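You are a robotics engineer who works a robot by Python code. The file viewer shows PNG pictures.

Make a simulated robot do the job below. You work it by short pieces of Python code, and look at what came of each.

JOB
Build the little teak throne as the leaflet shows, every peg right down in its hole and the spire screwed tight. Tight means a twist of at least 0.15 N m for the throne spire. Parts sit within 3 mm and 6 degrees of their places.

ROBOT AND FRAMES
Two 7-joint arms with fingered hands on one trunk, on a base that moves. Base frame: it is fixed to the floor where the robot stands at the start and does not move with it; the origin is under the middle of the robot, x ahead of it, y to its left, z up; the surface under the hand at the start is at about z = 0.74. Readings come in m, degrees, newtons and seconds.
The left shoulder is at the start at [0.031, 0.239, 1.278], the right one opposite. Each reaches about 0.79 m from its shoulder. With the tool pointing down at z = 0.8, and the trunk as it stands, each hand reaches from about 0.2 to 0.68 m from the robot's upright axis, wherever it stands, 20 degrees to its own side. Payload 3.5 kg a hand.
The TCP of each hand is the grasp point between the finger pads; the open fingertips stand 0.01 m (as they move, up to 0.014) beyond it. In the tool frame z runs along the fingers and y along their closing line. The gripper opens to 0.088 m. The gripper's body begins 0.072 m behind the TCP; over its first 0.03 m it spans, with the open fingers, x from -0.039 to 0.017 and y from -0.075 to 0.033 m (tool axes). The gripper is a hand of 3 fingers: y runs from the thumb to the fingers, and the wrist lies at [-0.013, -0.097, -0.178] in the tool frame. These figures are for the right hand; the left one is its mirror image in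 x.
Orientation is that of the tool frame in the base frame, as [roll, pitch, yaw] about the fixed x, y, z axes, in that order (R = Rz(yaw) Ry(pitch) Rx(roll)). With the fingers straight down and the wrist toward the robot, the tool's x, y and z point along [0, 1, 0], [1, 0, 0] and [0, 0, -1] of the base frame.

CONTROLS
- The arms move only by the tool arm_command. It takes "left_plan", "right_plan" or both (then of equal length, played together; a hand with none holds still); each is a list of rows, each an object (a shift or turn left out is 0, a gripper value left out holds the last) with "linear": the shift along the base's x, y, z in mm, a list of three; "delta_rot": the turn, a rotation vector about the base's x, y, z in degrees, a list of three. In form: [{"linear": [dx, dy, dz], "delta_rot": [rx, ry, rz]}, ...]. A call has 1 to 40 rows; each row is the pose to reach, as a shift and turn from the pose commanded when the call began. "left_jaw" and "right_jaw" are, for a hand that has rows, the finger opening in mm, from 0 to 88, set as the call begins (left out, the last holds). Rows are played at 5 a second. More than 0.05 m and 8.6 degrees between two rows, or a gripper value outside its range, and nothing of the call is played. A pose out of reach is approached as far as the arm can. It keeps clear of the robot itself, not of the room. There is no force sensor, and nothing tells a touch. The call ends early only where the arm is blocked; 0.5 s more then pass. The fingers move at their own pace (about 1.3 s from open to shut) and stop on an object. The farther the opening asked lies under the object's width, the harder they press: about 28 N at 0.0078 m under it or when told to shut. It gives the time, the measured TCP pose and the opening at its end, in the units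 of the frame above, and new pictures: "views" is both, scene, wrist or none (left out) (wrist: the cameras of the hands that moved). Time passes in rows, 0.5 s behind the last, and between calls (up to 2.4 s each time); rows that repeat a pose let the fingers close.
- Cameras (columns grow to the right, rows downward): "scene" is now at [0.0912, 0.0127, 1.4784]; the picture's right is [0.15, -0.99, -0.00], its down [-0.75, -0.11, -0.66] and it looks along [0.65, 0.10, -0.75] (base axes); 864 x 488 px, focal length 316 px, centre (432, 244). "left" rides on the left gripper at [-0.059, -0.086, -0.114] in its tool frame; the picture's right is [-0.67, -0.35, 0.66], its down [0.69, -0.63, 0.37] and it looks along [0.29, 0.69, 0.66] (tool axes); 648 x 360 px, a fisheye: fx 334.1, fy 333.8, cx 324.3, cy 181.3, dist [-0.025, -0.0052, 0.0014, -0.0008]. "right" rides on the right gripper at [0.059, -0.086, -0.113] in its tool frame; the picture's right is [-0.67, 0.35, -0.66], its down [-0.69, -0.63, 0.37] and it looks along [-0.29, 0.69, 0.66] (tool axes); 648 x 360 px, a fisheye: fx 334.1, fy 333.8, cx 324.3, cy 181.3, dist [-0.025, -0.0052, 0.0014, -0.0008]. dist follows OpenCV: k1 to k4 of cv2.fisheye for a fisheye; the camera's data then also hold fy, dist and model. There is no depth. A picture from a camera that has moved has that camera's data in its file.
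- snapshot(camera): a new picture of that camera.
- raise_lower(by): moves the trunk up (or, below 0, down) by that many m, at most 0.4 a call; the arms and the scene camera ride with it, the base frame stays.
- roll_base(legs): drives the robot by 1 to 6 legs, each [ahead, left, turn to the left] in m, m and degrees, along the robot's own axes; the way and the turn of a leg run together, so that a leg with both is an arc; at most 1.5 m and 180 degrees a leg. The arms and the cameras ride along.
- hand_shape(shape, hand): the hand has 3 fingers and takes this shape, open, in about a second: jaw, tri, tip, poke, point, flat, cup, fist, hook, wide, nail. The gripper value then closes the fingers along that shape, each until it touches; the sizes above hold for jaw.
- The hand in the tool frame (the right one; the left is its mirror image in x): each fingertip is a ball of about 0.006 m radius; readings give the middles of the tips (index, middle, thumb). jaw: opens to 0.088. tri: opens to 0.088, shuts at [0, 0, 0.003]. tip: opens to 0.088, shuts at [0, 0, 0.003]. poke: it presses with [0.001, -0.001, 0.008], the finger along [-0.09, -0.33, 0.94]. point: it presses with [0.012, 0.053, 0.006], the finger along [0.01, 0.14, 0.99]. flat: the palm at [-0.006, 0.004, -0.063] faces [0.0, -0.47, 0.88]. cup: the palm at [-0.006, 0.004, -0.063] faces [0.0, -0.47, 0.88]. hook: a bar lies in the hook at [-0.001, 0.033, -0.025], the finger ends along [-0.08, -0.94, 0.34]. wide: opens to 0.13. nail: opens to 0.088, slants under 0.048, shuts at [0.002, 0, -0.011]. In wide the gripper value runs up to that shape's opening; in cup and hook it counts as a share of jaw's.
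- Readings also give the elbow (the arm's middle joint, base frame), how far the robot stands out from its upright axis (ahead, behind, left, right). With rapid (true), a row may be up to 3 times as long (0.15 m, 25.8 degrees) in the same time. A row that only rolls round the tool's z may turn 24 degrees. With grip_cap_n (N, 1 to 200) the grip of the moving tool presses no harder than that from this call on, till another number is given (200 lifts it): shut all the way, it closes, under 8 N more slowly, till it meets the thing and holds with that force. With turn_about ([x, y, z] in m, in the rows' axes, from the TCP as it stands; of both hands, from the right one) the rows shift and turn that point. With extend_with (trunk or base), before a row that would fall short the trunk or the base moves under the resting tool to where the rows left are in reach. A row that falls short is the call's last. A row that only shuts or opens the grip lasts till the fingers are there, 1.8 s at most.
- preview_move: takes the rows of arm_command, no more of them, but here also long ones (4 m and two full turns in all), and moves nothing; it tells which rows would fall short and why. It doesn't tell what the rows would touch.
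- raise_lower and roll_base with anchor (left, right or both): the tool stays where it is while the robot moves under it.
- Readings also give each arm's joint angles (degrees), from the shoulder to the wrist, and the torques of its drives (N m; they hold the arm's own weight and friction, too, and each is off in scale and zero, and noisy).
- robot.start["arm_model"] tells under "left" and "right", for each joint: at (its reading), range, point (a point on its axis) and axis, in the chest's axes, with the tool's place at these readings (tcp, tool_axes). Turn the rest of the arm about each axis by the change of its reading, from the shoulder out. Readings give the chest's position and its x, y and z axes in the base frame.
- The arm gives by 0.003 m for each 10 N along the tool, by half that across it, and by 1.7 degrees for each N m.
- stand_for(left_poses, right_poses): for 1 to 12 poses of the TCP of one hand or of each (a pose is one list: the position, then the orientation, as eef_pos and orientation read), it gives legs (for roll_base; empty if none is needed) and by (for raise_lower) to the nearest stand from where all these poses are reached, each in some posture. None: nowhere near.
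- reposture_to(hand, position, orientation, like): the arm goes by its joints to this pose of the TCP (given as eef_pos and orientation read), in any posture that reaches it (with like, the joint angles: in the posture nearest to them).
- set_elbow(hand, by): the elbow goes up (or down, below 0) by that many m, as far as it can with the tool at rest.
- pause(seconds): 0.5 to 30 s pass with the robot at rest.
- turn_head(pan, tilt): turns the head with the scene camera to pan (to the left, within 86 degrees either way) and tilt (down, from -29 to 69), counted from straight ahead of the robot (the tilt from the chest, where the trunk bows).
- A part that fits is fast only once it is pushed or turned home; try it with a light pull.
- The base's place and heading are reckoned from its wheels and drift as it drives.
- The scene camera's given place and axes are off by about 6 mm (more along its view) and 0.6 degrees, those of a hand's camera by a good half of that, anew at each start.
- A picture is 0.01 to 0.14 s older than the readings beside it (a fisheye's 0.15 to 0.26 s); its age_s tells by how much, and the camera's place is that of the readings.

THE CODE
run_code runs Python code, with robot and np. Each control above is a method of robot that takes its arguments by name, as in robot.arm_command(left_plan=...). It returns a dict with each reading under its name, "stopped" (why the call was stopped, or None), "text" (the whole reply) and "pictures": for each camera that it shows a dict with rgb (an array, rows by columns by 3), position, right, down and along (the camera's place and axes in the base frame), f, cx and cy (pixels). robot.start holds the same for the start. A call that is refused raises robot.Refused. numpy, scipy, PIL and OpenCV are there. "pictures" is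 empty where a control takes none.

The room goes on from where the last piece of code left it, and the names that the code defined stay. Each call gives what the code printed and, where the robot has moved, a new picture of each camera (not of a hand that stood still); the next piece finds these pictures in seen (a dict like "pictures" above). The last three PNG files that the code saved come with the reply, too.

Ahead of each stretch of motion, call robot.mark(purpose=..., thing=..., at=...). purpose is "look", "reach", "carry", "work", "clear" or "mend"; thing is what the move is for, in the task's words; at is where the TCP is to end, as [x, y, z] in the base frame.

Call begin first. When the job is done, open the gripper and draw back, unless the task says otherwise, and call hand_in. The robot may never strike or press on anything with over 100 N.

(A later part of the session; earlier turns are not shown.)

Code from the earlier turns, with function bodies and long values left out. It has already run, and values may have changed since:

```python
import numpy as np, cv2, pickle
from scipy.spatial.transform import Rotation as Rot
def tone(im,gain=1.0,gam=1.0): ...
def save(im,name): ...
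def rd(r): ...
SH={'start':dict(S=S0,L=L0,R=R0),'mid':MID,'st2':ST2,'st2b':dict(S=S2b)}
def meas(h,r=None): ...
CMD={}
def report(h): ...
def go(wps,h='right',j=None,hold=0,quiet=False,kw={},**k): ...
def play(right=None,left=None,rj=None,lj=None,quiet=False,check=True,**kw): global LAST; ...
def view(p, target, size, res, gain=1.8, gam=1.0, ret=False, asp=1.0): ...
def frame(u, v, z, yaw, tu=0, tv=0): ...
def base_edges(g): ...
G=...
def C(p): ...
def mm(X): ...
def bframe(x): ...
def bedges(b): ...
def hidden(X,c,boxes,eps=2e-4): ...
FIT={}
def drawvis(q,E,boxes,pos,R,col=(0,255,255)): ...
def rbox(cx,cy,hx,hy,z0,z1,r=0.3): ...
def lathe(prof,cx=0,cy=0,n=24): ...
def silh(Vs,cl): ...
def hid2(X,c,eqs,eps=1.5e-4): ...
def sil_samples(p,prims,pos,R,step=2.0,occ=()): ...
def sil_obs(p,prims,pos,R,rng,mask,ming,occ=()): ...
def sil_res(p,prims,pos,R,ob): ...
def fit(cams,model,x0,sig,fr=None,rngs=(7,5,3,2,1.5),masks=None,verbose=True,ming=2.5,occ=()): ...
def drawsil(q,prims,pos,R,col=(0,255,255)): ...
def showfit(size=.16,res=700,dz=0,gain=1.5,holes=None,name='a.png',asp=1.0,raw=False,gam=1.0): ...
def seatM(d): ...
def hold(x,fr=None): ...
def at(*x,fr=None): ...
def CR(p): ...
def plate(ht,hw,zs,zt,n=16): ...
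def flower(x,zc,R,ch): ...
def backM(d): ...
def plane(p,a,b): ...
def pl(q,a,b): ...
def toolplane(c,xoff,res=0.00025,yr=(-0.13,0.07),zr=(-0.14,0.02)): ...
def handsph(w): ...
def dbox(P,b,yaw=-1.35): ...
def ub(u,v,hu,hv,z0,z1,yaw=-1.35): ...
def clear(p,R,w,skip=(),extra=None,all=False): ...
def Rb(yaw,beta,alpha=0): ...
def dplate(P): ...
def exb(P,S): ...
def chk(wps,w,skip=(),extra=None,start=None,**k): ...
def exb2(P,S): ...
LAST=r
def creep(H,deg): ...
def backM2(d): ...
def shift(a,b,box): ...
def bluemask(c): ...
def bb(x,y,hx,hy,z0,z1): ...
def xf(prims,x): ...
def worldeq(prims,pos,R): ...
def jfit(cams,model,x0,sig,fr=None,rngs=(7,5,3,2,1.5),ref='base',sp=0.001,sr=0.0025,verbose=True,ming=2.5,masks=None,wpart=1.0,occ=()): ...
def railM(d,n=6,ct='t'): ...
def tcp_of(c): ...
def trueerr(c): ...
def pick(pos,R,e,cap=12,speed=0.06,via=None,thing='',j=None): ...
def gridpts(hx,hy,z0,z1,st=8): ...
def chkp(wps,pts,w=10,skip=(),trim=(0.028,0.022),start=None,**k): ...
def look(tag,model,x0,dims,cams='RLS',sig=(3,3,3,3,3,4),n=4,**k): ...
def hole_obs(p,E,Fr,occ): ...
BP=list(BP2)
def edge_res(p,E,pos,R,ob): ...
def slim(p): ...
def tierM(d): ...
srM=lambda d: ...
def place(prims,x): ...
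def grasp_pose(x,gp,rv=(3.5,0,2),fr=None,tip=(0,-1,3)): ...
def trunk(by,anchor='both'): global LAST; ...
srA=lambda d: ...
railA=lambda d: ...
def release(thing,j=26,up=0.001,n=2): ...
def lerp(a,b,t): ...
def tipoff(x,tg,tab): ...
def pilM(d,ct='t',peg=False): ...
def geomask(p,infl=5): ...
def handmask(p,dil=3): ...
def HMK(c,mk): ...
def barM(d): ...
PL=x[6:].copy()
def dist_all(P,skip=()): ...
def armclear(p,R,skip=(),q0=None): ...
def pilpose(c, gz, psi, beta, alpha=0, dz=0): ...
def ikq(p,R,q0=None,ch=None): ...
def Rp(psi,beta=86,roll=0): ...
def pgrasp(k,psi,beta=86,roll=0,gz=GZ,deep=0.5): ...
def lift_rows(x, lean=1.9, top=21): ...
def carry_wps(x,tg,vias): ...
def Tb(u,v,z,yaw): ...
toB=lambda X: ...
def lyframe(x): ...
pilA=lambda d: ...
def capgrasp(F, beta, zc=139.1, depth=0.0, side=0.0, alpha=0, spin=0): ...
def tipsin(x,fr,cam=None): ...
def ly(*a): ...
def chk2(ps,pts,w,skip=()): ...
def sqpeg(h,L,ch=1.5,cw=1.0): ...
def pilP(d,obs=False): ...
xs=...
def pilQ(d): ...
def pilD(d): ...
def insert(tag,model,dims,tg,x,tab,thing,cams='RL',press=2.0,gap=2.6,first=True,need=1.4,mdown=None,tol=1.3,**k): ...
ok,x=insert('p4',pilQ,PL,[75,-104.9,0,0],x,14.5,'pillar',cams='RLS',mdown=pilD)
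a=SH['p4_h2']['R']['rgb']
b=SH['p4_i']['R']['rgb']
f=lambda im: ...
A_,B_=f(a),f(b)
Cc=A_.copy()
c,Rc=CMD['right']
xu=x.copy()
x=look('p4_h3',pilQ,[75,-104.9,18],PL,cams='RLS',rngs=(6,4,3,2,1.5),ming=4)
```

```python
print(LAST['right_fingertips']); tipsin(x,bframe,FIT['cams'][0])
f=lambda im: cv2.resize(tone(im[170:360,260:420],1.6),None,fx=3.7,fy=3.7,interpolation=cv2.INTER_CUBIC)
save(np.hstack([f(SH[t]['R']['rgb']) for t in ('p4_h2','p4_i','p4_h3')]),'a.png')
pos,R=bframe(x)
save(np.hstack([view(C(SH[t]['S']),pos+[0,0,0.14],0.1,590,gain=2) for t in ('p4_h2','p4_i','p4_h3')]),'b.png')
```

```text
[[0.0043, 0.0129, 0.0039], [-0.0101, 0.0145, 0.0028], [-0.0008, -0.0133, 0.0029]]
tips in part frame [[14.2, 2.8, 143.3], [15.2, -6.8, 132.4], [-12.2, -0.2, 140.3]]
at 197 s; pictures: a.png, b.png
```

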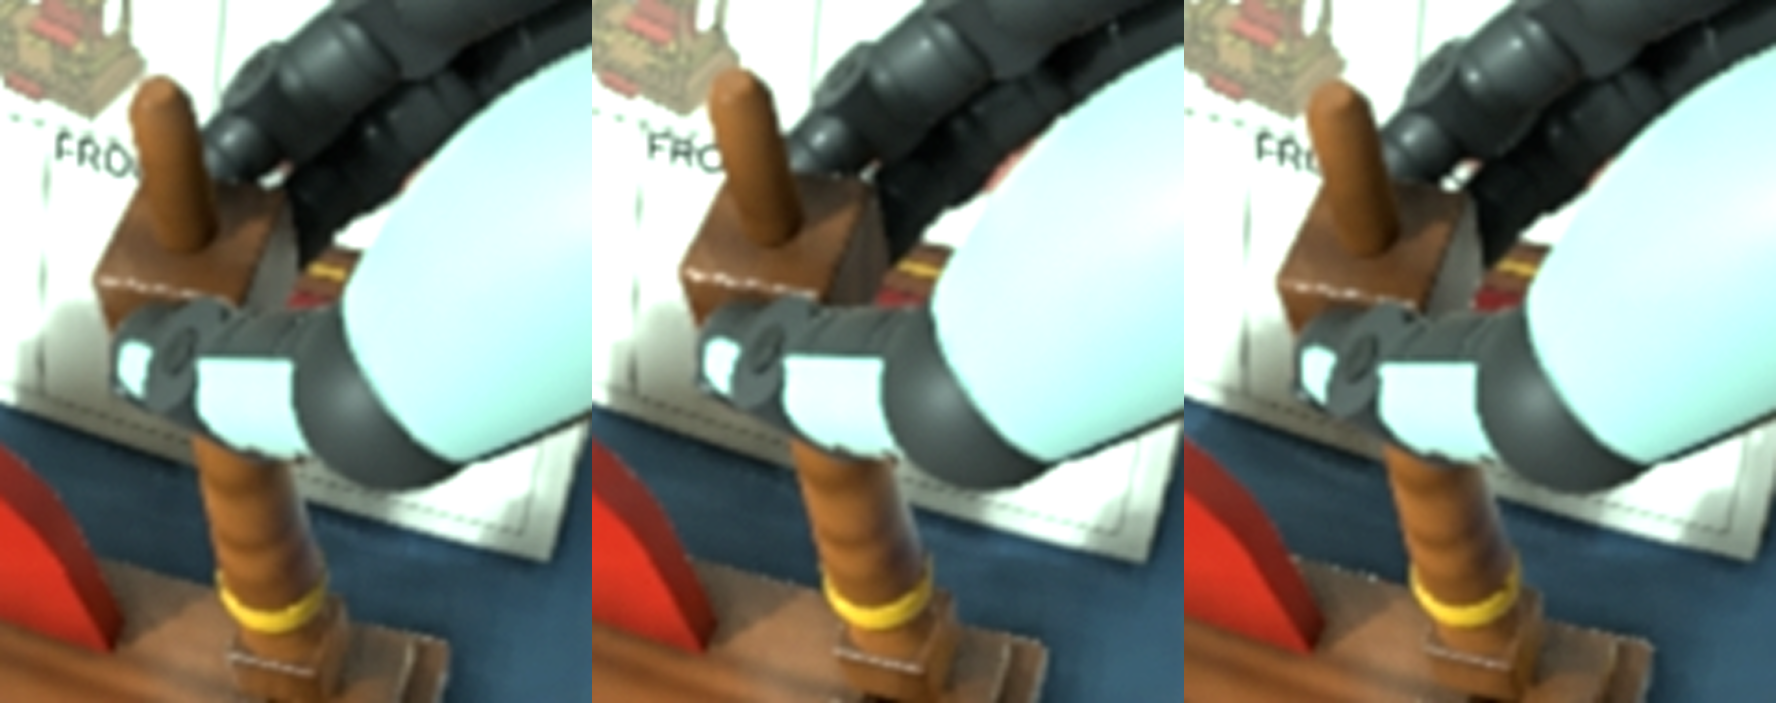

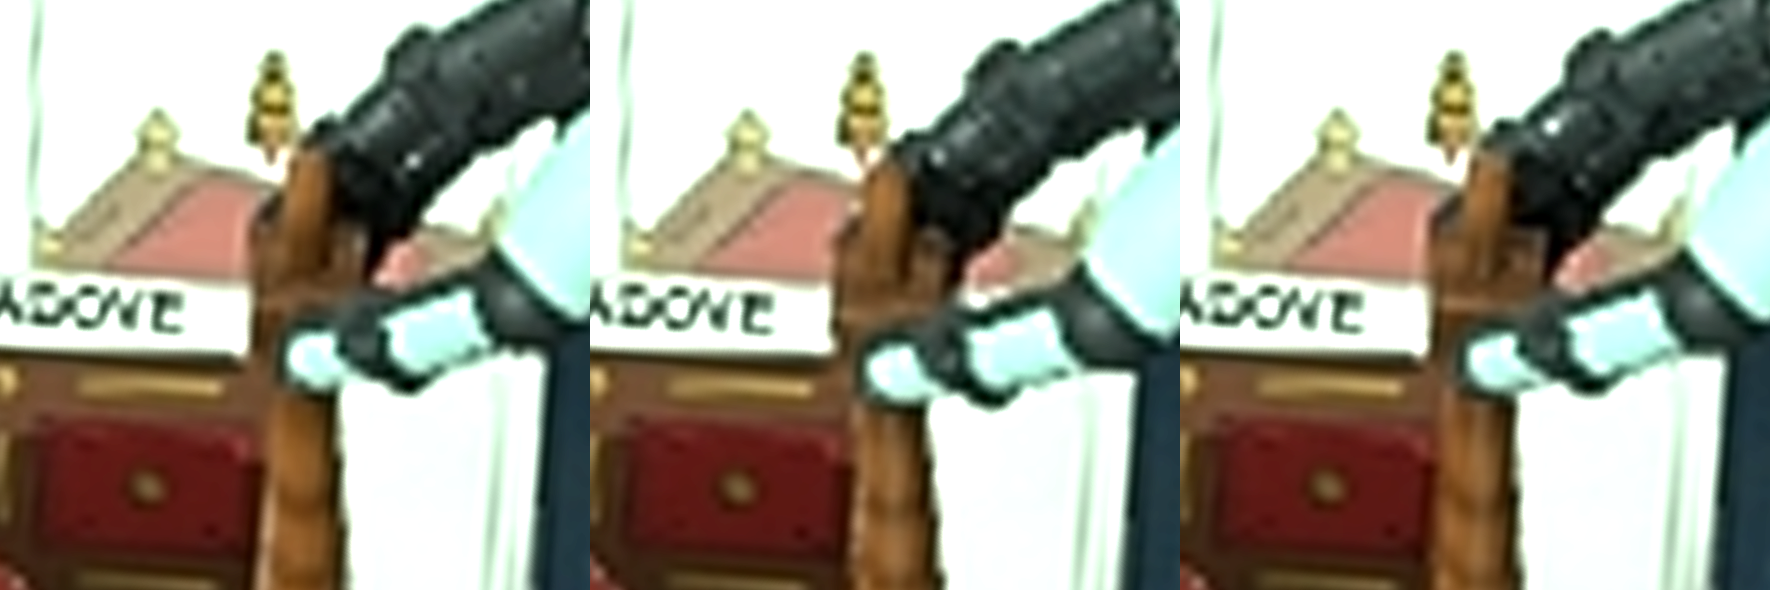

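```python
TAB=15.4
play(right=[at(76.5,-103.6,18.2,1,.55,-.4),at(75.3,-104.7,19.4,0.2,0.1,-0.1),at(75,-104.9,19),at(75,-104.9,17.8)])
x=look('p4_h4',pilQ,[75,-104.9,18],PL,cams='RLS',rngs=(6,4,3,2,1.5),ming=4); e=tipoff(x,[75,-104.9,0,0,0,0],TAB); print(e.round(2)); hold(x); print(LAST['right_gripper_width'])
showfit(size=.09,res=600,dz=10,gain=2,holes=(base_edges(G),*frame(*BP)),asp=1.0,raw=True)
```

```text
right at [558.7 -41.2 940. ] err uvz [ 1.4 -0.1  0.7] rot [-0.4  0.2  0.2] w 0.016 q [19, 58, -21, 119, 49, -49, 106] elb [ 0.324 -0.445  1.013]
fit [72.01, -106.67, 17.74, 0.04, -0.75, 0.8, 9.72, 22.12, 42.09, 49.18, 9.65, 9.0, 5.77, 130.46, 147.75, 9.63, 3.73, 171.71] 
 sd [0.22, 0.27, 0.34, 0.95, 0.13, 0.14, 0.0, 0.0, 0.0, 0.0, 0.0, 0.0, 0.0, 0.0, 0.0, 0.0, 0.0, 0.0]
   right [ 0.6  1.2  1.4 -0.4 -1.5  1.5] (114, 0.3) [(6, 0.1), (47, 0.16), (310, 0.2)]
   left [-0.6  0.7 -0.2 -1.6  1.4  0.9] (80, 0.18) [(27, 0.2), (169, 0.11), (346, 0.2)]
   scene [ 0.  -0.1 -0.3  0.1  0.4 -0.6] (56, 0.26) [(12, 0.12), (79, 0.22), (263, 0.21)]
[-3.2  -1.97  2.34]
part in tool [-113.8    1.1   86.4] [  0.6 -53.9  -1.8]
0.0163
at 198 s; pictures: scene, a.png
```

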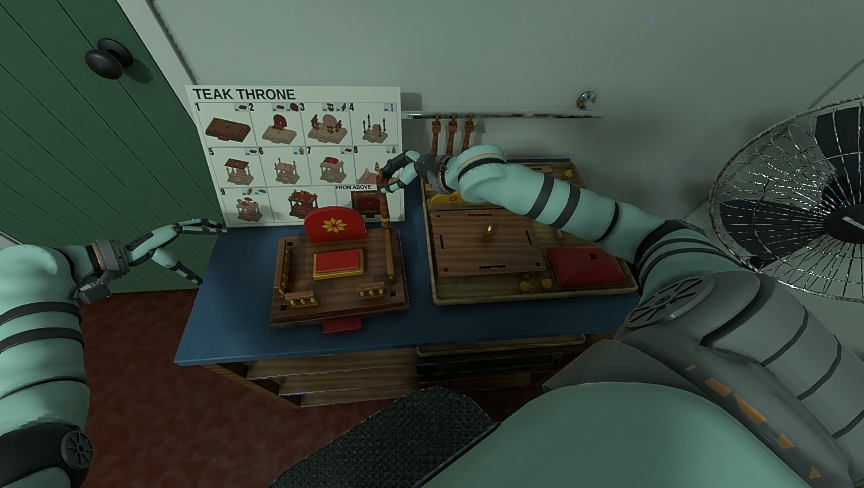

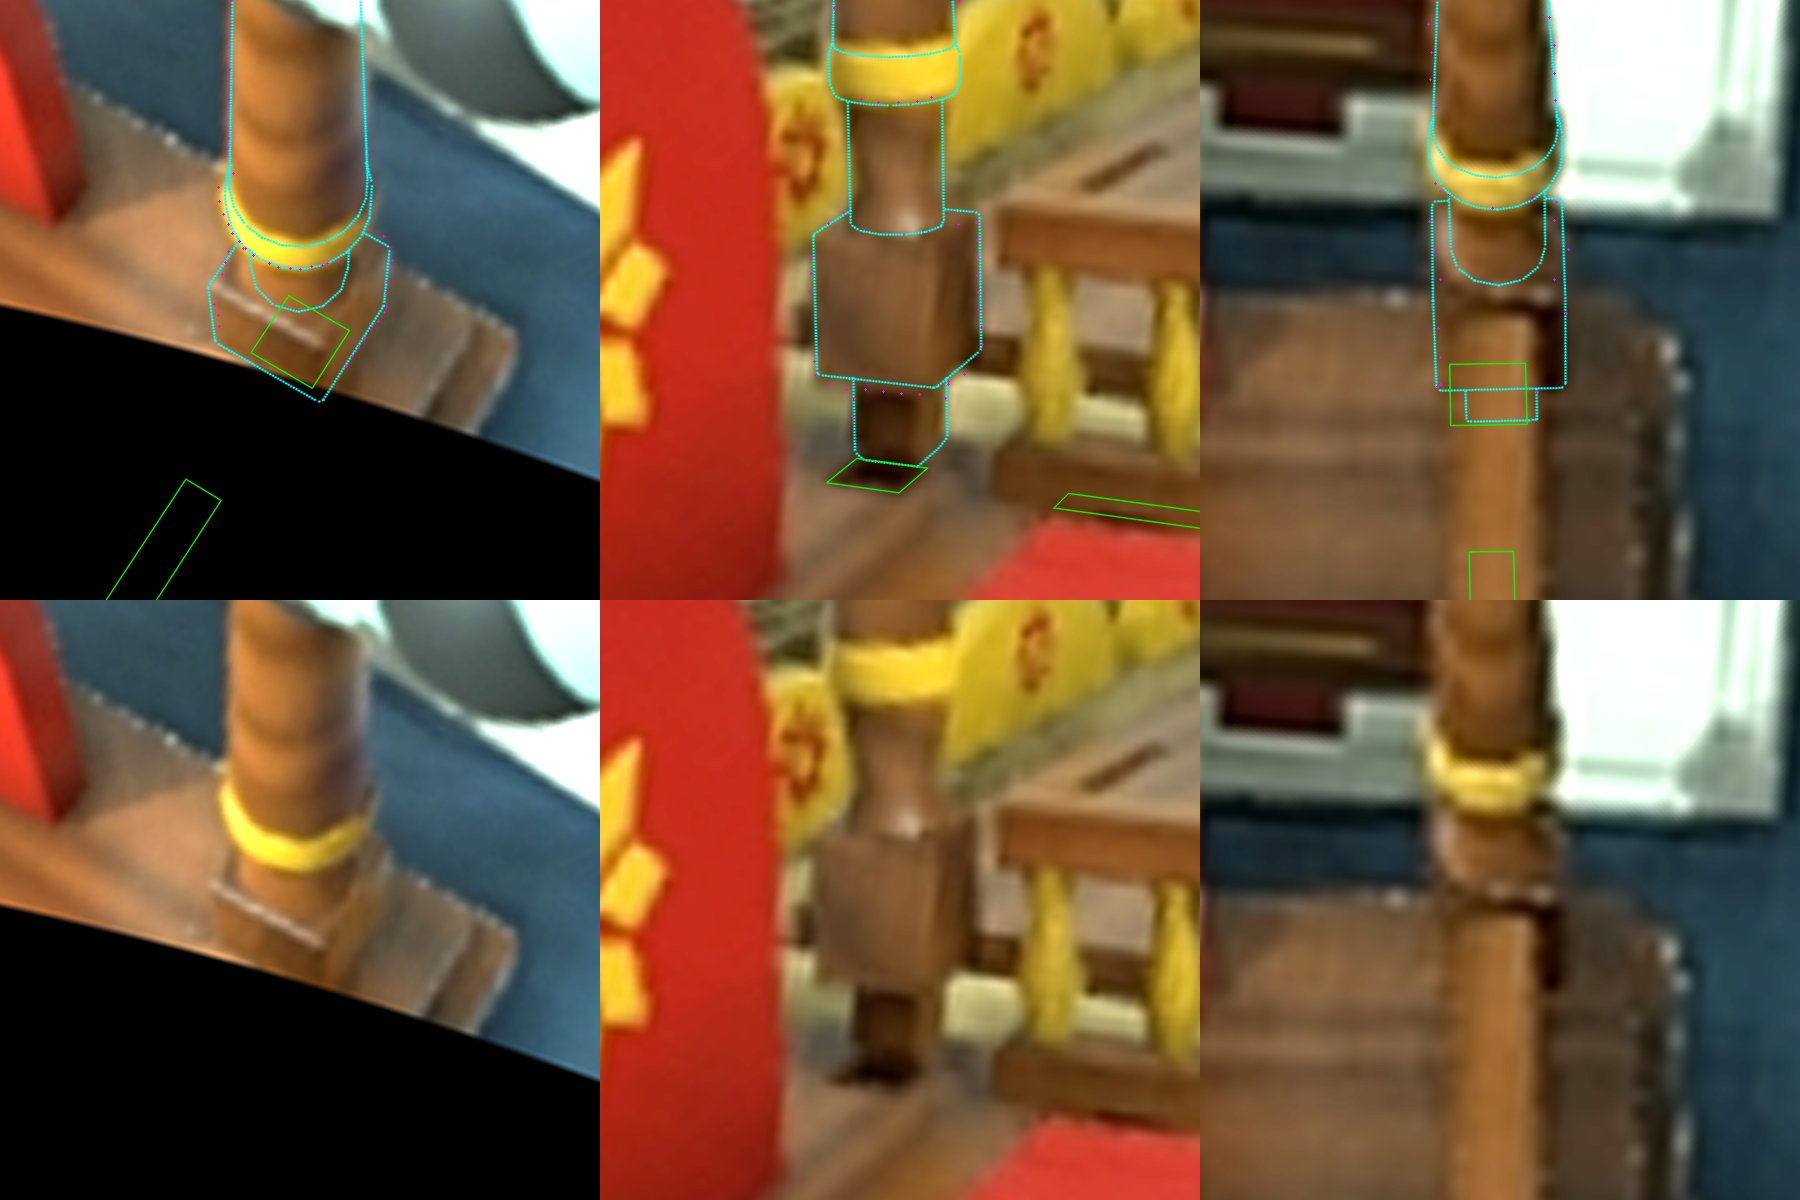

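```python
def inhand(x,cam,fr=None):
    p_,R_=tcp_of(cam); pos,Rq=(fr or bframe)(x); return (R_.T@(pos-p_)*1000).round(1),Rot.from_matrix(R_.T@Rq@np.array([[0,1,0],[1,0,0],[0,0,-1.]])).as_rotvec(degrees=True).round(2)
print(inhand(x,FIT['cams'][0])); trueerr(FIT['cams'][0])
x1=look('p4_h5',pilQ,x[:6],PL,cams='RLS',rngs=(4,3,2,1.5),ming=4,verbose=False); print(x1[:6].round(2),inhand(x1,FIT['cams'][0])); trueerr(FIT['cams'][0])
def relshift(t0,t1,boxes):
    out=[]
    for (x0,y0,x1,y1) in boxes:
        a=SH[t0]['R']['rgb'][y0:y1,x0:x1].astype(np.float32).mean(2); b=SH[t1]['R']['rgb'][y0:y1,x0:x1].astype(np.float32).mean(2)
        w=np.eye(2,3,dtype=np.float32)
        try: cv2.findTransformECC(a,b,w,cv2.MOTION_TRANSLATION,(3,50,1e-5),None,3)
        except: w[:]=np.nan
        out.append(w[:,2].round(2).tolist())
    return out
bxs=[(290,188,315,215),(316,326,354,344),(315,198,340,218),(288,255,325,280)]
for t in ('p4_h2','p4_i','p4_h3','p4_h5'): print(t,relshift('p4_h4',t,bxs))
```

```text
(array([-112.8,   -0.3,   85.9]), array([  0.28, -53.7 ,  -1.83]))
true tcp - cmd [ 2.1  0.3 -1.2] [-0.18  0.28  0.16]
[  71.96 -106.46   17.51   -0.89   -0.64    0.88] (array([-113. ,   -0.3,   86.3]), array([ -0.06, -53.56,  -0.92]))
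true tcp - cmd [ 2.1  0.3 -1. ] [-0.2   0.28  0.16]
p4_h2 [[2.890000104904175, -0.1599999964237213], [-2.7899999618530273, -0.3400000035762787], [0.6000000238418579, 2.2200000286102295], [1.3899999856948853, -1.649999976158142]]
p4_i [[0.3199999928474426, 0.019999999552965164], [0.800000011920929, -1.3200000524520874], [0.07000000029802322, 2.0199999809265137], [-0.019999999552965164, -2.4000000953674316]]
p4_h3 [[1.4199999570846558, 1.2699999809265137], [-0.23000000417232513, -1.7200000286102295], [0.6700000166893005, 0.9200000166893005], [1.090000033378601, -0.4099999964237213]]
p4_h5 [[0.5400000214576721, 0.41999998688697815], [0.3700000047683716, -0.33000001311302185], [0.6299999952316284, 1.3300000429153442], [0.44999998807907104, -0.8999999761581421]]
at 199 s; pictures: scene
```

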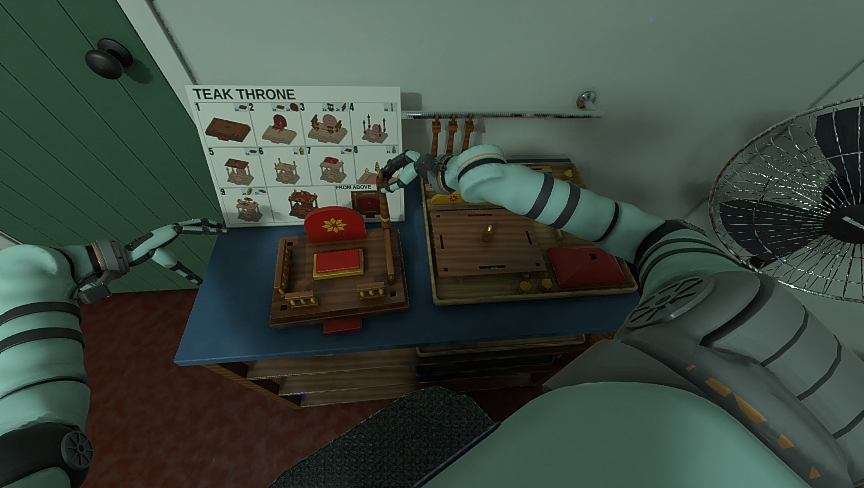

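```python
x=(x+x1)/2; hold(x)
# shift only; keep the hand's turn
c,Rc=CMD['right']; e=tipoff(x,[75,-104.9,0,0,0,0],TAB); d=frame(*BP)[1]@np.array([-e[0],-e[1],0])/1000
play(right=[(c+0.55*d+[0,0,0.0004],Rc),(c+d+[0,0,0.0002],Rc),(c+d-[0,0,0.0008],Rc)])
x=look('p4_h6',pilQ,[75.2,-104.7,17,0,-.7,.8],PL,cams='RLS',rngs=(5,3,2,1.5),ming=4,verbose=False); e=tipoff(x,[75,-104.9,0,0,0,0],TAB); print(x[:6].round(2),e.round(2),inhand(x,FIT['cams'][0])); trueerr(FIT['cams'][0])
if np.abs(e[:2]).max()<1.0:
    c,Rc=CMD['right']; d=frame(*BP)[1]@np.array([-e[0],-e[1],0])/1000*0.6
    play(right=[(c+d-[0,0,z/1000],Rc) for z in (0.7,1.8,3.2,4.8)])
    x=look('p4_i2',pilQ,[75.2,-104.7,13,0,-.7,.8],PL,cams='RLS',rngs=(5,3,2,1.5),ming=4,verbose=False); e=tipoff(x,[75,-104.9,0,0,0,0],TAB); print(x[:6].round(2),e.round(2),inhand(x,FIT['cams'][0])); trueerr(FIT['cams'][0])
showfit(size=.09,res=600,dz=10,gain=2,holes=(base_edges(G),*frame(*BP)),asp=1.0,raw=True)
```

```text
part in tool [-113.9    1.1   86.6] [  0.4 -53.8  -1.4]
right at [561.5 -39.2 940.1] err uvz [ 1.1 -0.1  1.6] rot [-0.4  0.2  0.2] w 0.0145 q [20, 58, -22, 118, 49, -49, 106] elb [ 0.328 -0.44   1.011]
[  74.28 -104.86   16.86   -0.63   -0.73    1.39] [-1.1  -0.15  1.47] (array([-113. ,   -1.6,   86.6]), array([  0.52, -53.67,  -1.  ]))
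true tcp - cmd [ 2.5 -0.2 -0.7] [-0.2   0.31  0.11]
at 200 s; pictures: scene, right, a.png
```

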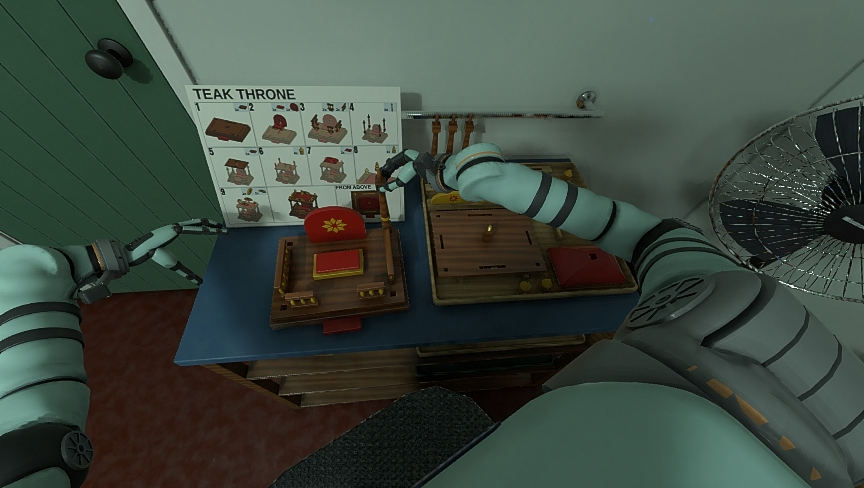

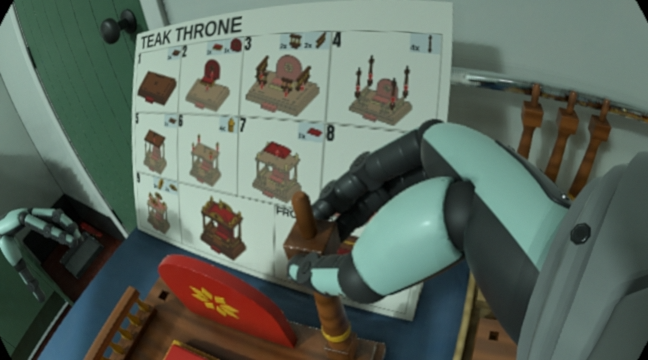

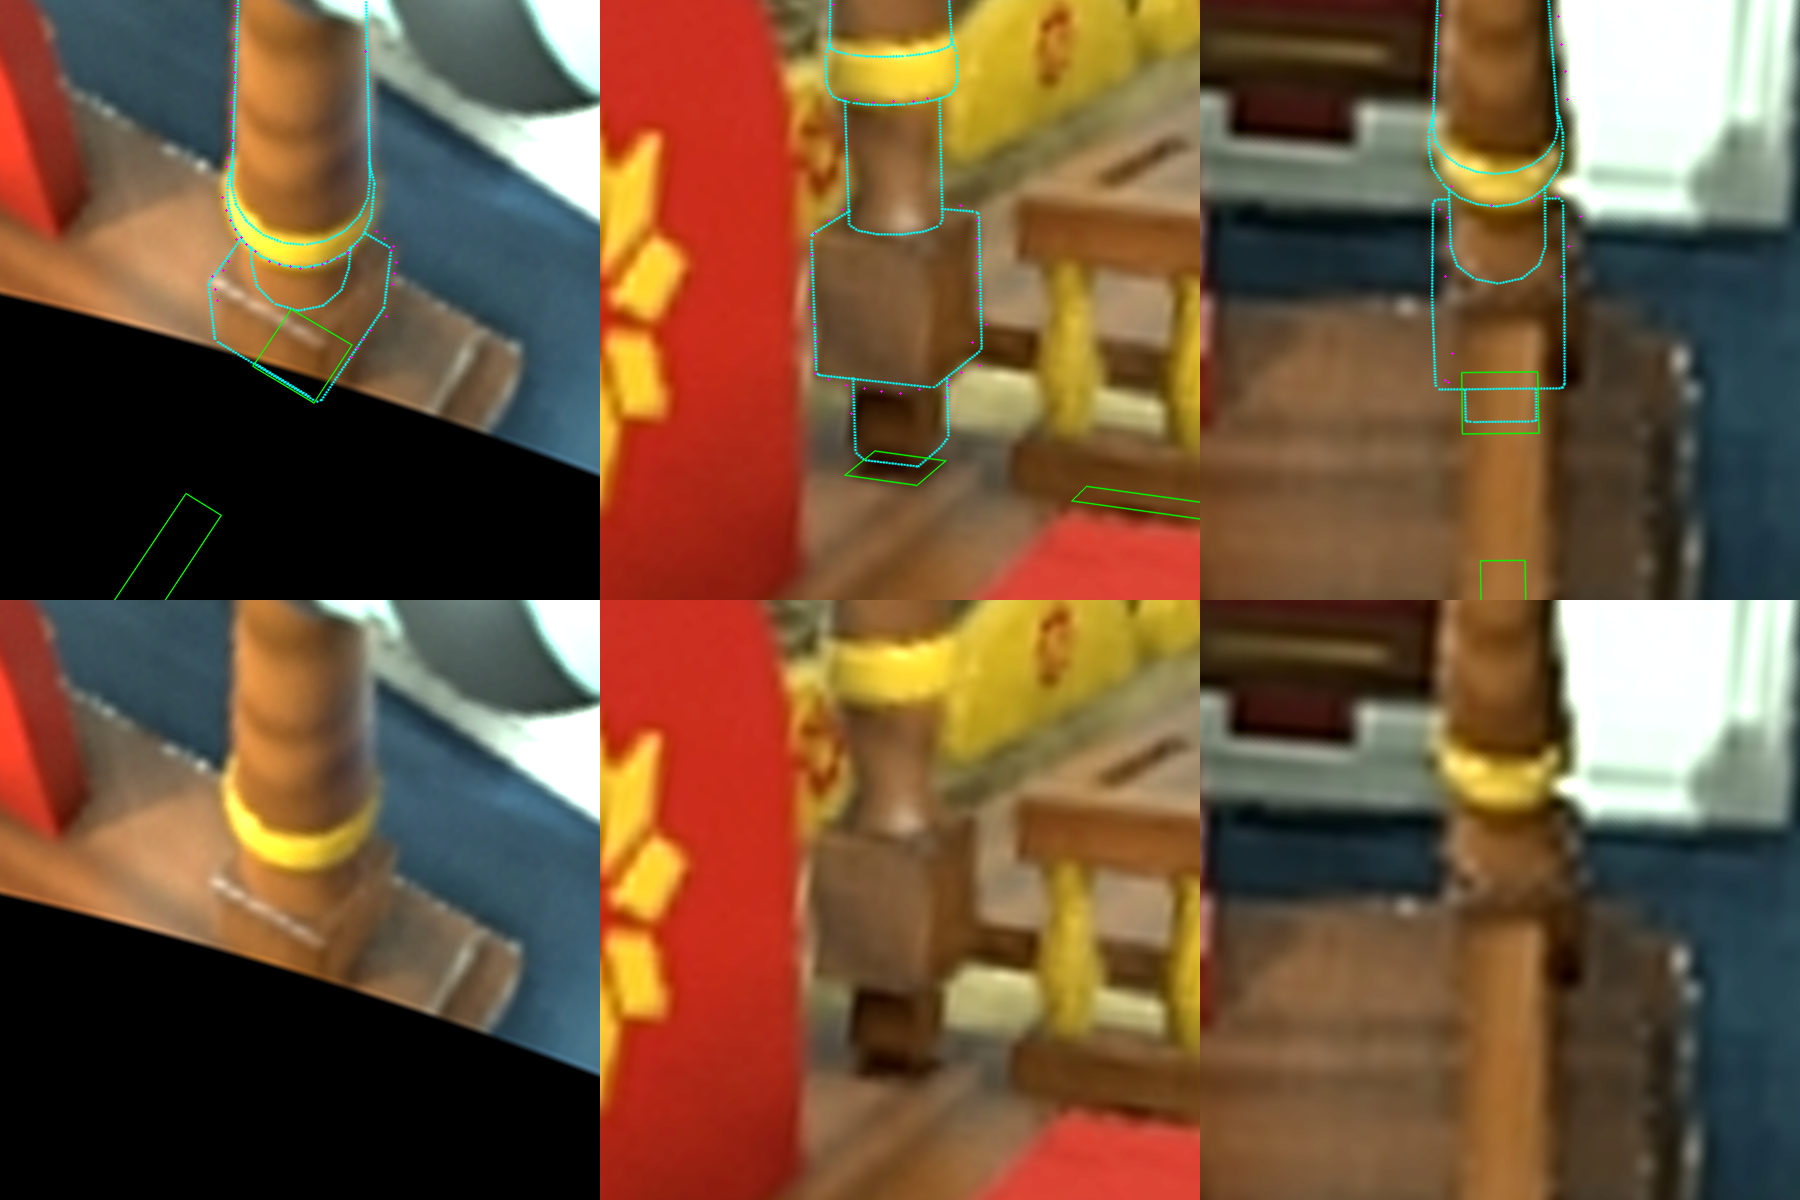

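```python
c,Rc=CMD['right']; d=frame(*BP)[1]@np.array([1.25,0.1,0])/1000
play(right=[(c+d*k-[0,0,z/1000],Rc) for k,z in ((0.9,0.2),(1,1.2),(1,2.8),(1,4.6))])
x=look('p4_i2',pilQ,[75.2,-104.7,13,0,-.7,1.2],PL,cams='RLS',rngs=(5,3,2,1.5),ming=4,verbose=False); e=tipoff(x,[75,-104.9,0,0,0,0],TAB); print(x[:6].round(2),e.round(2),inhand(x,FIT['cams'][0])); trueerr(FIT['cams'][0])
showfit(size=.09,res=600,dz=10,gain=2,holes=(base_edges(G),*frame(*BP)),asp=1.0,raw=True)
```

```text
right at [564. -40. 936.] err uvz [ 2.3 -1.   2.1] rot [-0.1  0.1  0.2] w 0.0154 q [20, 57, -22, 117, 49, -48, 105] elb [ 0.326 -0.439  1.01 ]
[  77.68 -103.38   15.52    0.46   -0.22    0.53] [2.54 1.47 0.12] (array([-111. ,    0.4,   86.7]), array([  0.31, -53.32,  -2.35]))
true tcp - cmd [ 2.4 -0.5  1.1] [-0.04  0.22  0.11]
at 202 s; pictures: scene, right, a.png
```

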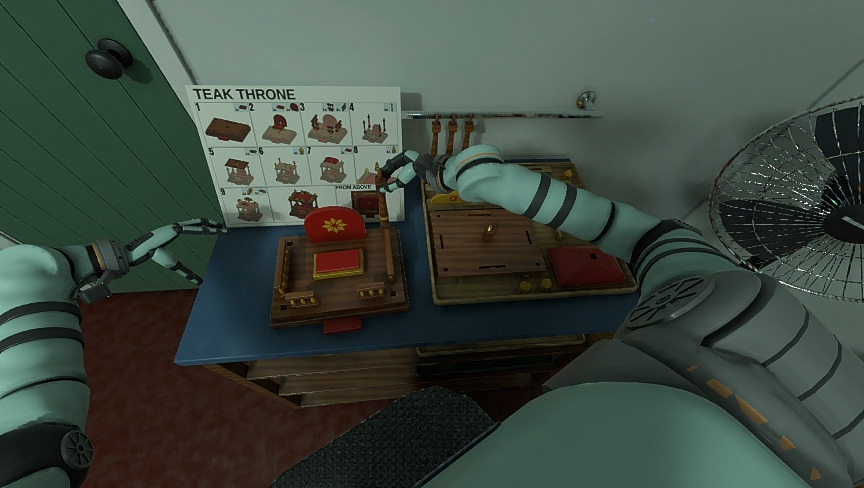

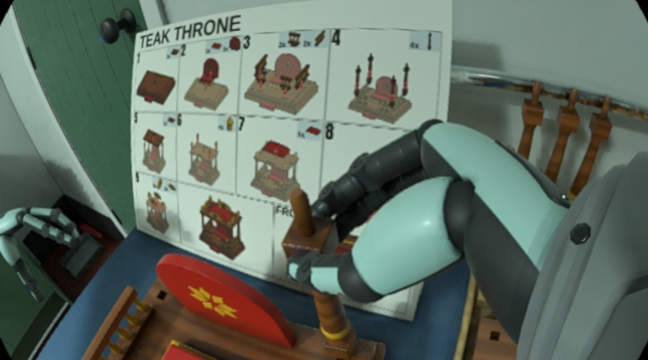

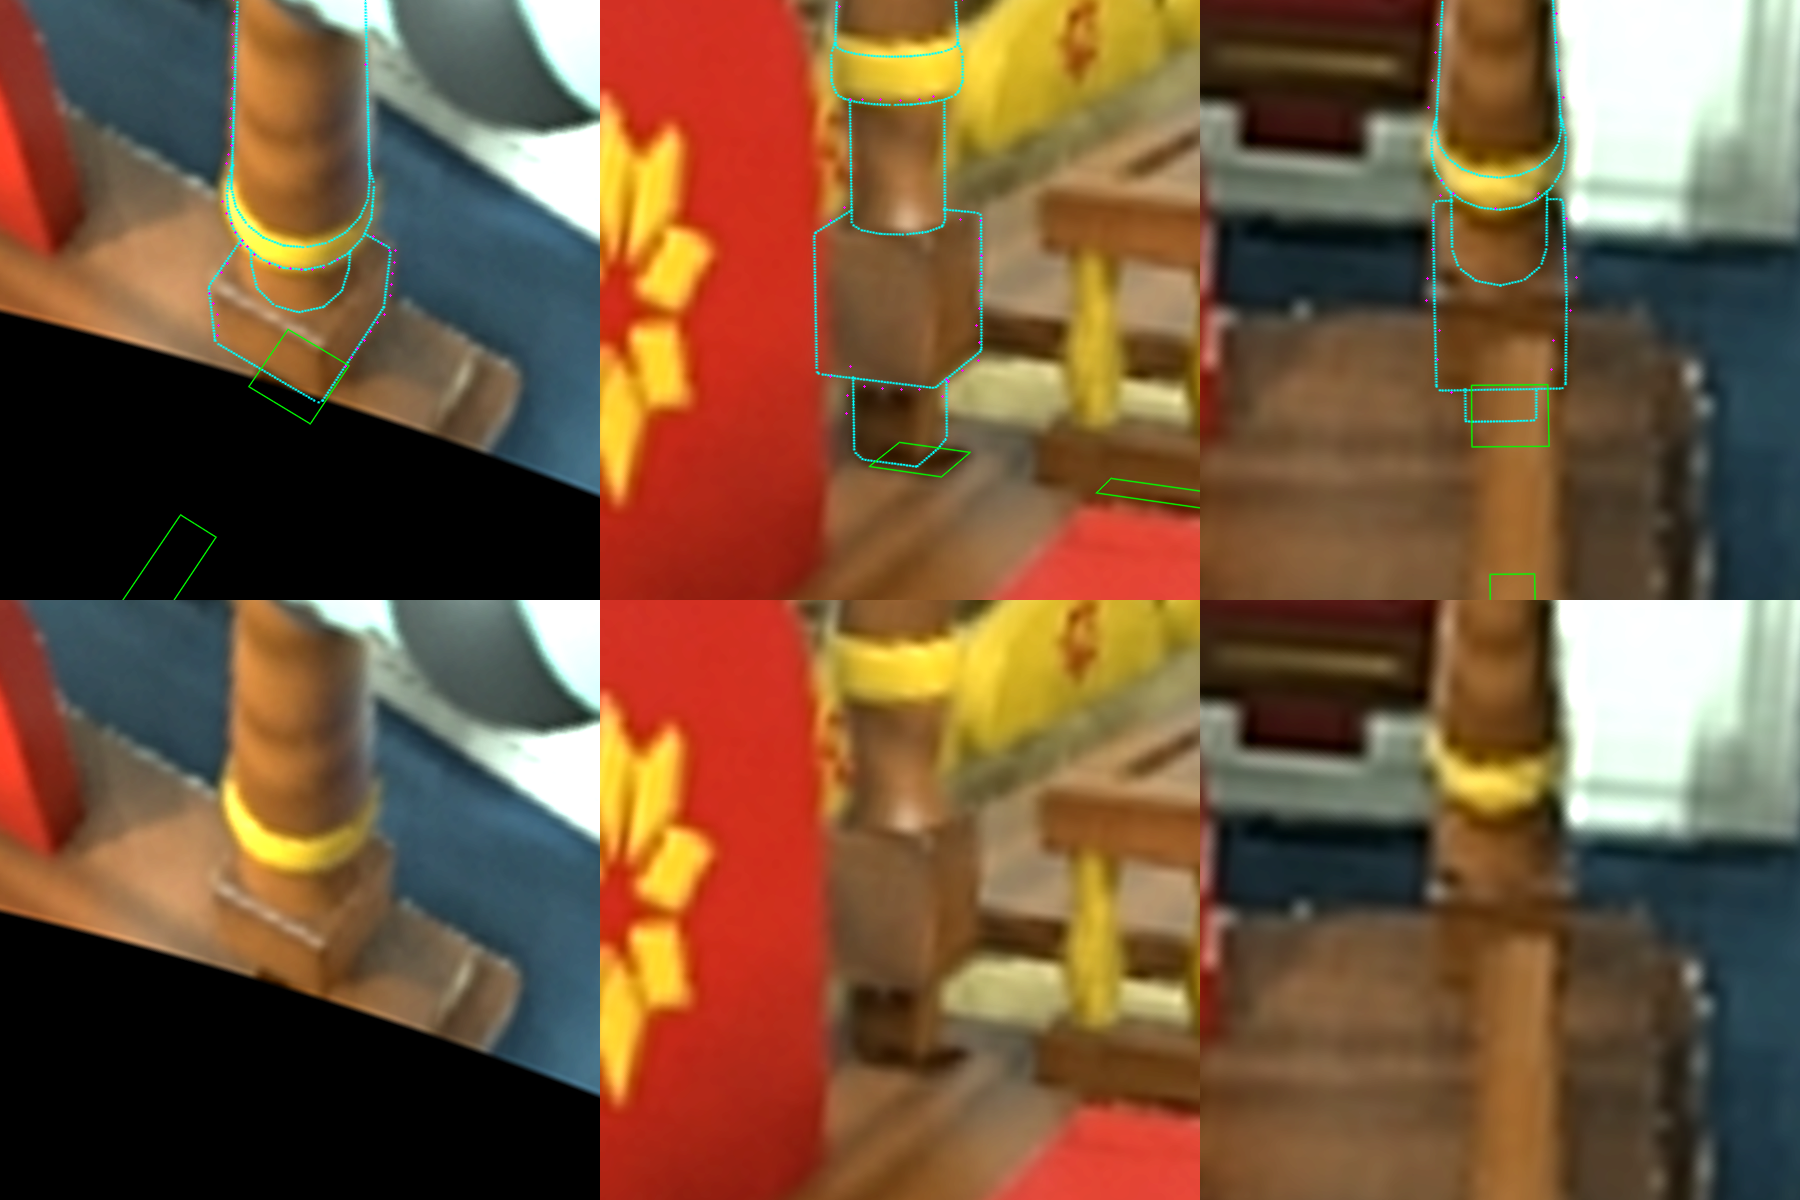

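```python
c,Rc=CMD['right']; d=frame(*BP)[1]@np.array([-2.6,-1.7,0])/1000
play(right=[(c+d*k+[0,0,z/1000],Rc) for k,z in ((0.25,0.5),(0.5,1.0),(0.75,1.2),(1,1.2))])
x=look('p4_i3',pilQ,[75.5,-104.5,14.5,0,-.3,.5],PL,cams='RLS',rngs=(5,3,2,1.5),ming=4,verbose=False); e=tipoff(x,[75,-104.9,0,0,0,0],TAB); print(x[:6].round(2),e.round(2),inhand(x,FIT['cams'][0])); trueerr(FIT['cams'][0])
showfit(size=.09,res=600,dz=10,gain=2,holes=(base_edges(G),*frame(*BP)),asp=1.0,raw=True)
```

```text
right at [560.5 -40.7 936.7] err uvz [1.4 0.1 1.6] rot [-0.5  0.2  0.1] w 0.0155 q [19, 57, -22, 118, 49, -48, 105] elb [ 0.327 -0.439  1.007]
[  77.5  -103.31   15.8     0.53    0.24   -0.48] [2.63 1.66 0.4 ] (array([-109.6,    2.8,   87.3]), array([ -0.66, -52.66,  -2.93]))
true tcp - cmd [ 2.5  0.5 -0.5] [-0.22  0.31  0.12]
at 204 s; pictures: scene, a.png
```

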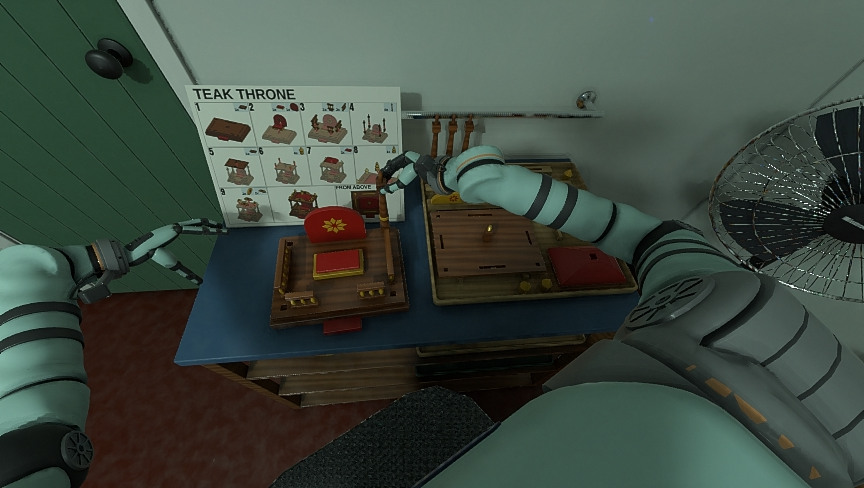

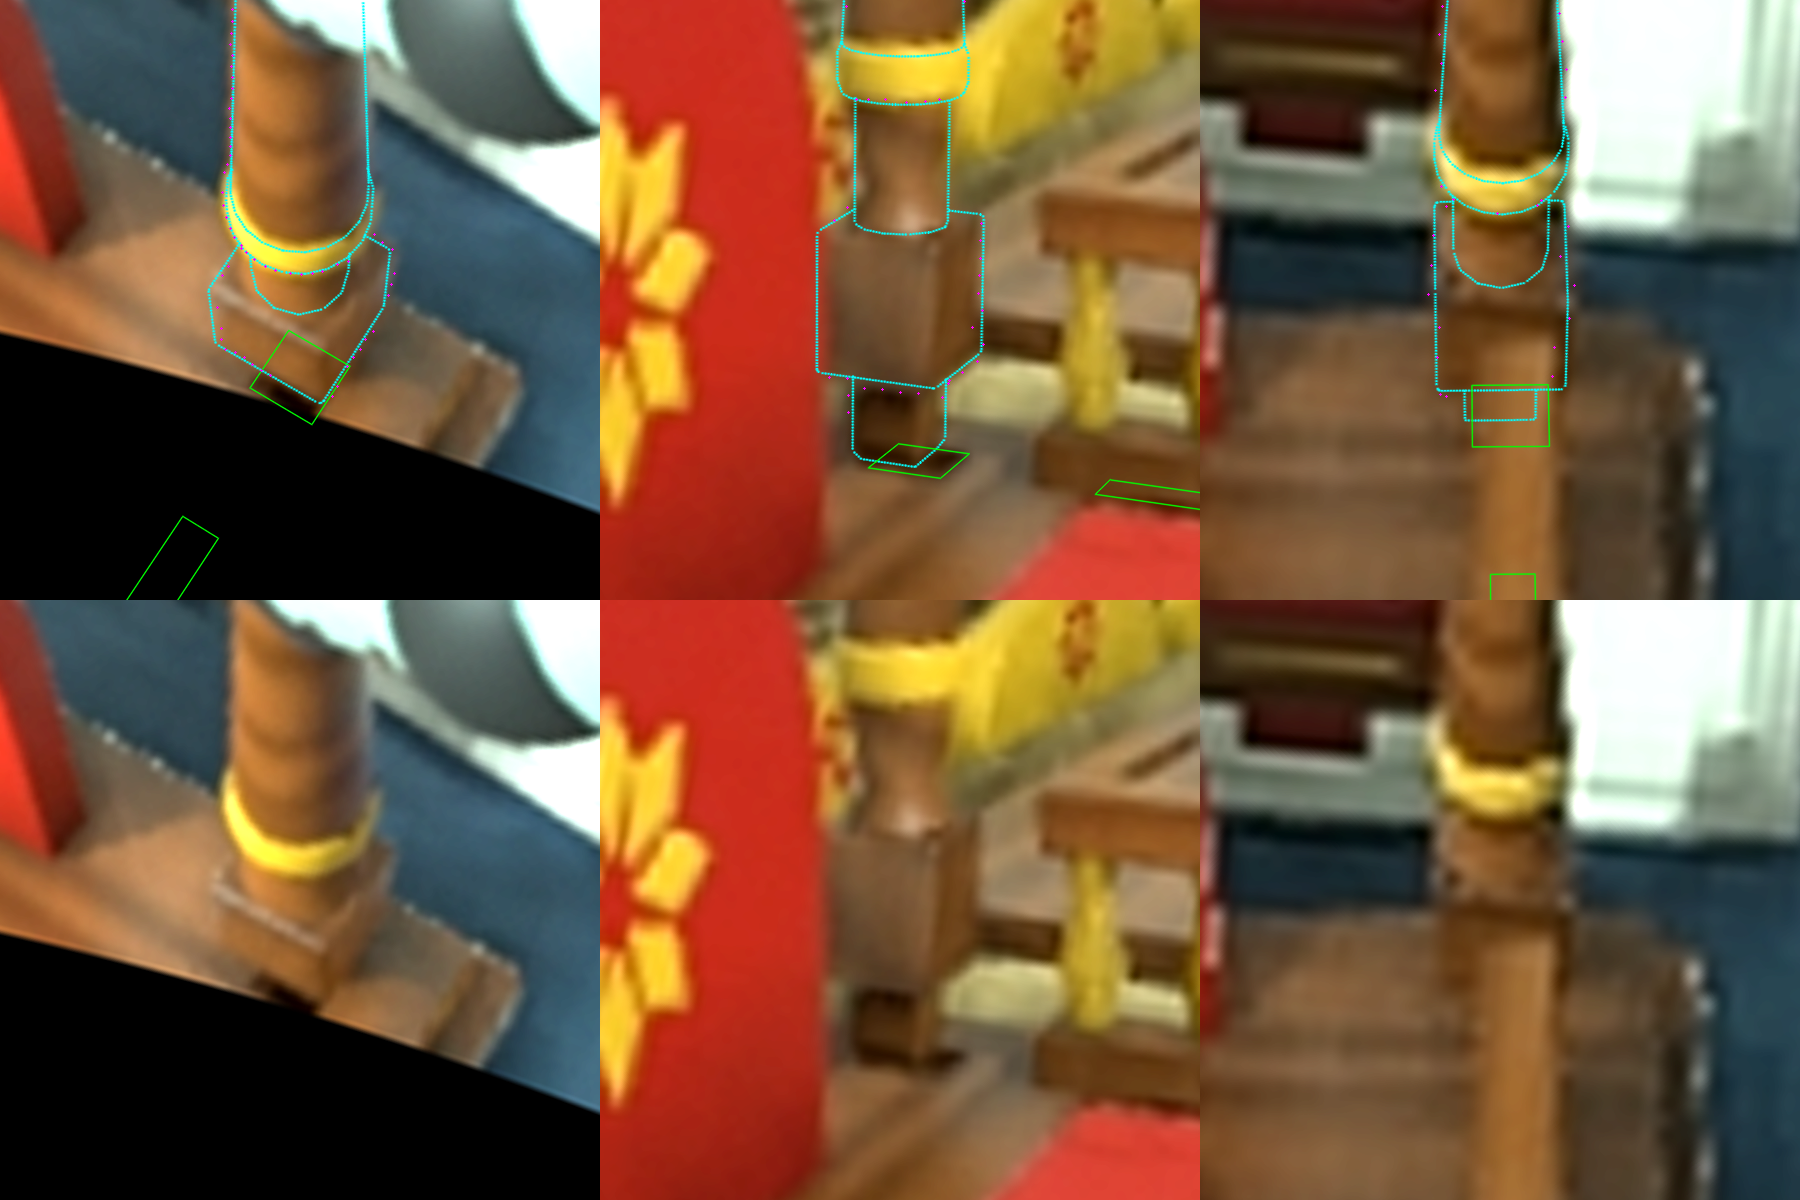

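```python
def blob(t,box):
    x0,y0,x1,y1=box; im=SH[t]['R']['rgb'][y0:y1,x0:x1].astype(float); g=np.minimum(im[...,1],im[...,2]); w=np.clip(g-0.55*g.max(),0,None)
    yy,xx=np.mgrid[y0:y1,x0:x1]; return np.array([(w*xx).sum(),(w*yy).sum()])/w.sum()
tags=['p4_g2','p4_h2','p4_i','p4_h3','p4_h4','p4_h5','p4_h6','p4_i2','p4_i3']
for t in tags: print(t,blob(t,(289,258,302,280)).round(2),blob(t,(311,263,338,292)).round(2),SH[t]['R']['rd']['right_gripper_width'])
f=lambda im: cv2.resize(tone(im[175:300,275:375],1.6),None,fx=3.8,fy=3.8,interpolation=cv2.INTER_CUBIC)
ims=[f(SH[t]['R']['rgb']) for t in tags]
for im,t in zip(ims,tags):
    cv2.putText(im,t,(5,20),0,0.7,(255,0,0),2)
    for gx in range(0,380,38): 
        for gy in range(0,475,38): cv2.circle(im,(gx,gy),1,(255,255,0),-1)
ims.append(np.zeros_like(ims[0]))
save(np.vstack([np.hstack(ims[:5]),np.hstack(ims[5:])]),'a.png')
```

```text
p4_g2 [295.69 266.34] [325.68 276.43] 0.0156
p4_h2 [295.7  268.35] [326.06 277.48] 0.0154
p4_i [294.21 267.51] [325.25 277.09] 0.016
p4_h3 [295.39 269.56] [325.88 278.42] 0.0144
p4_h4 [294.25 269.88] [325.23 279.14] 0.0163
p4_h5 [294.75 269.45] [325.66 277.81] 0.0151
p4_h6 [293.11 270.59] [324.83 279.  ] 0.015
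p4_i2 [292.71 269.14] [324.62 278.01] 0.0153
p4_i3 [293.78 270.47] [325.39 277.98] 0.0154
at 204 s; pictures: a.png
```

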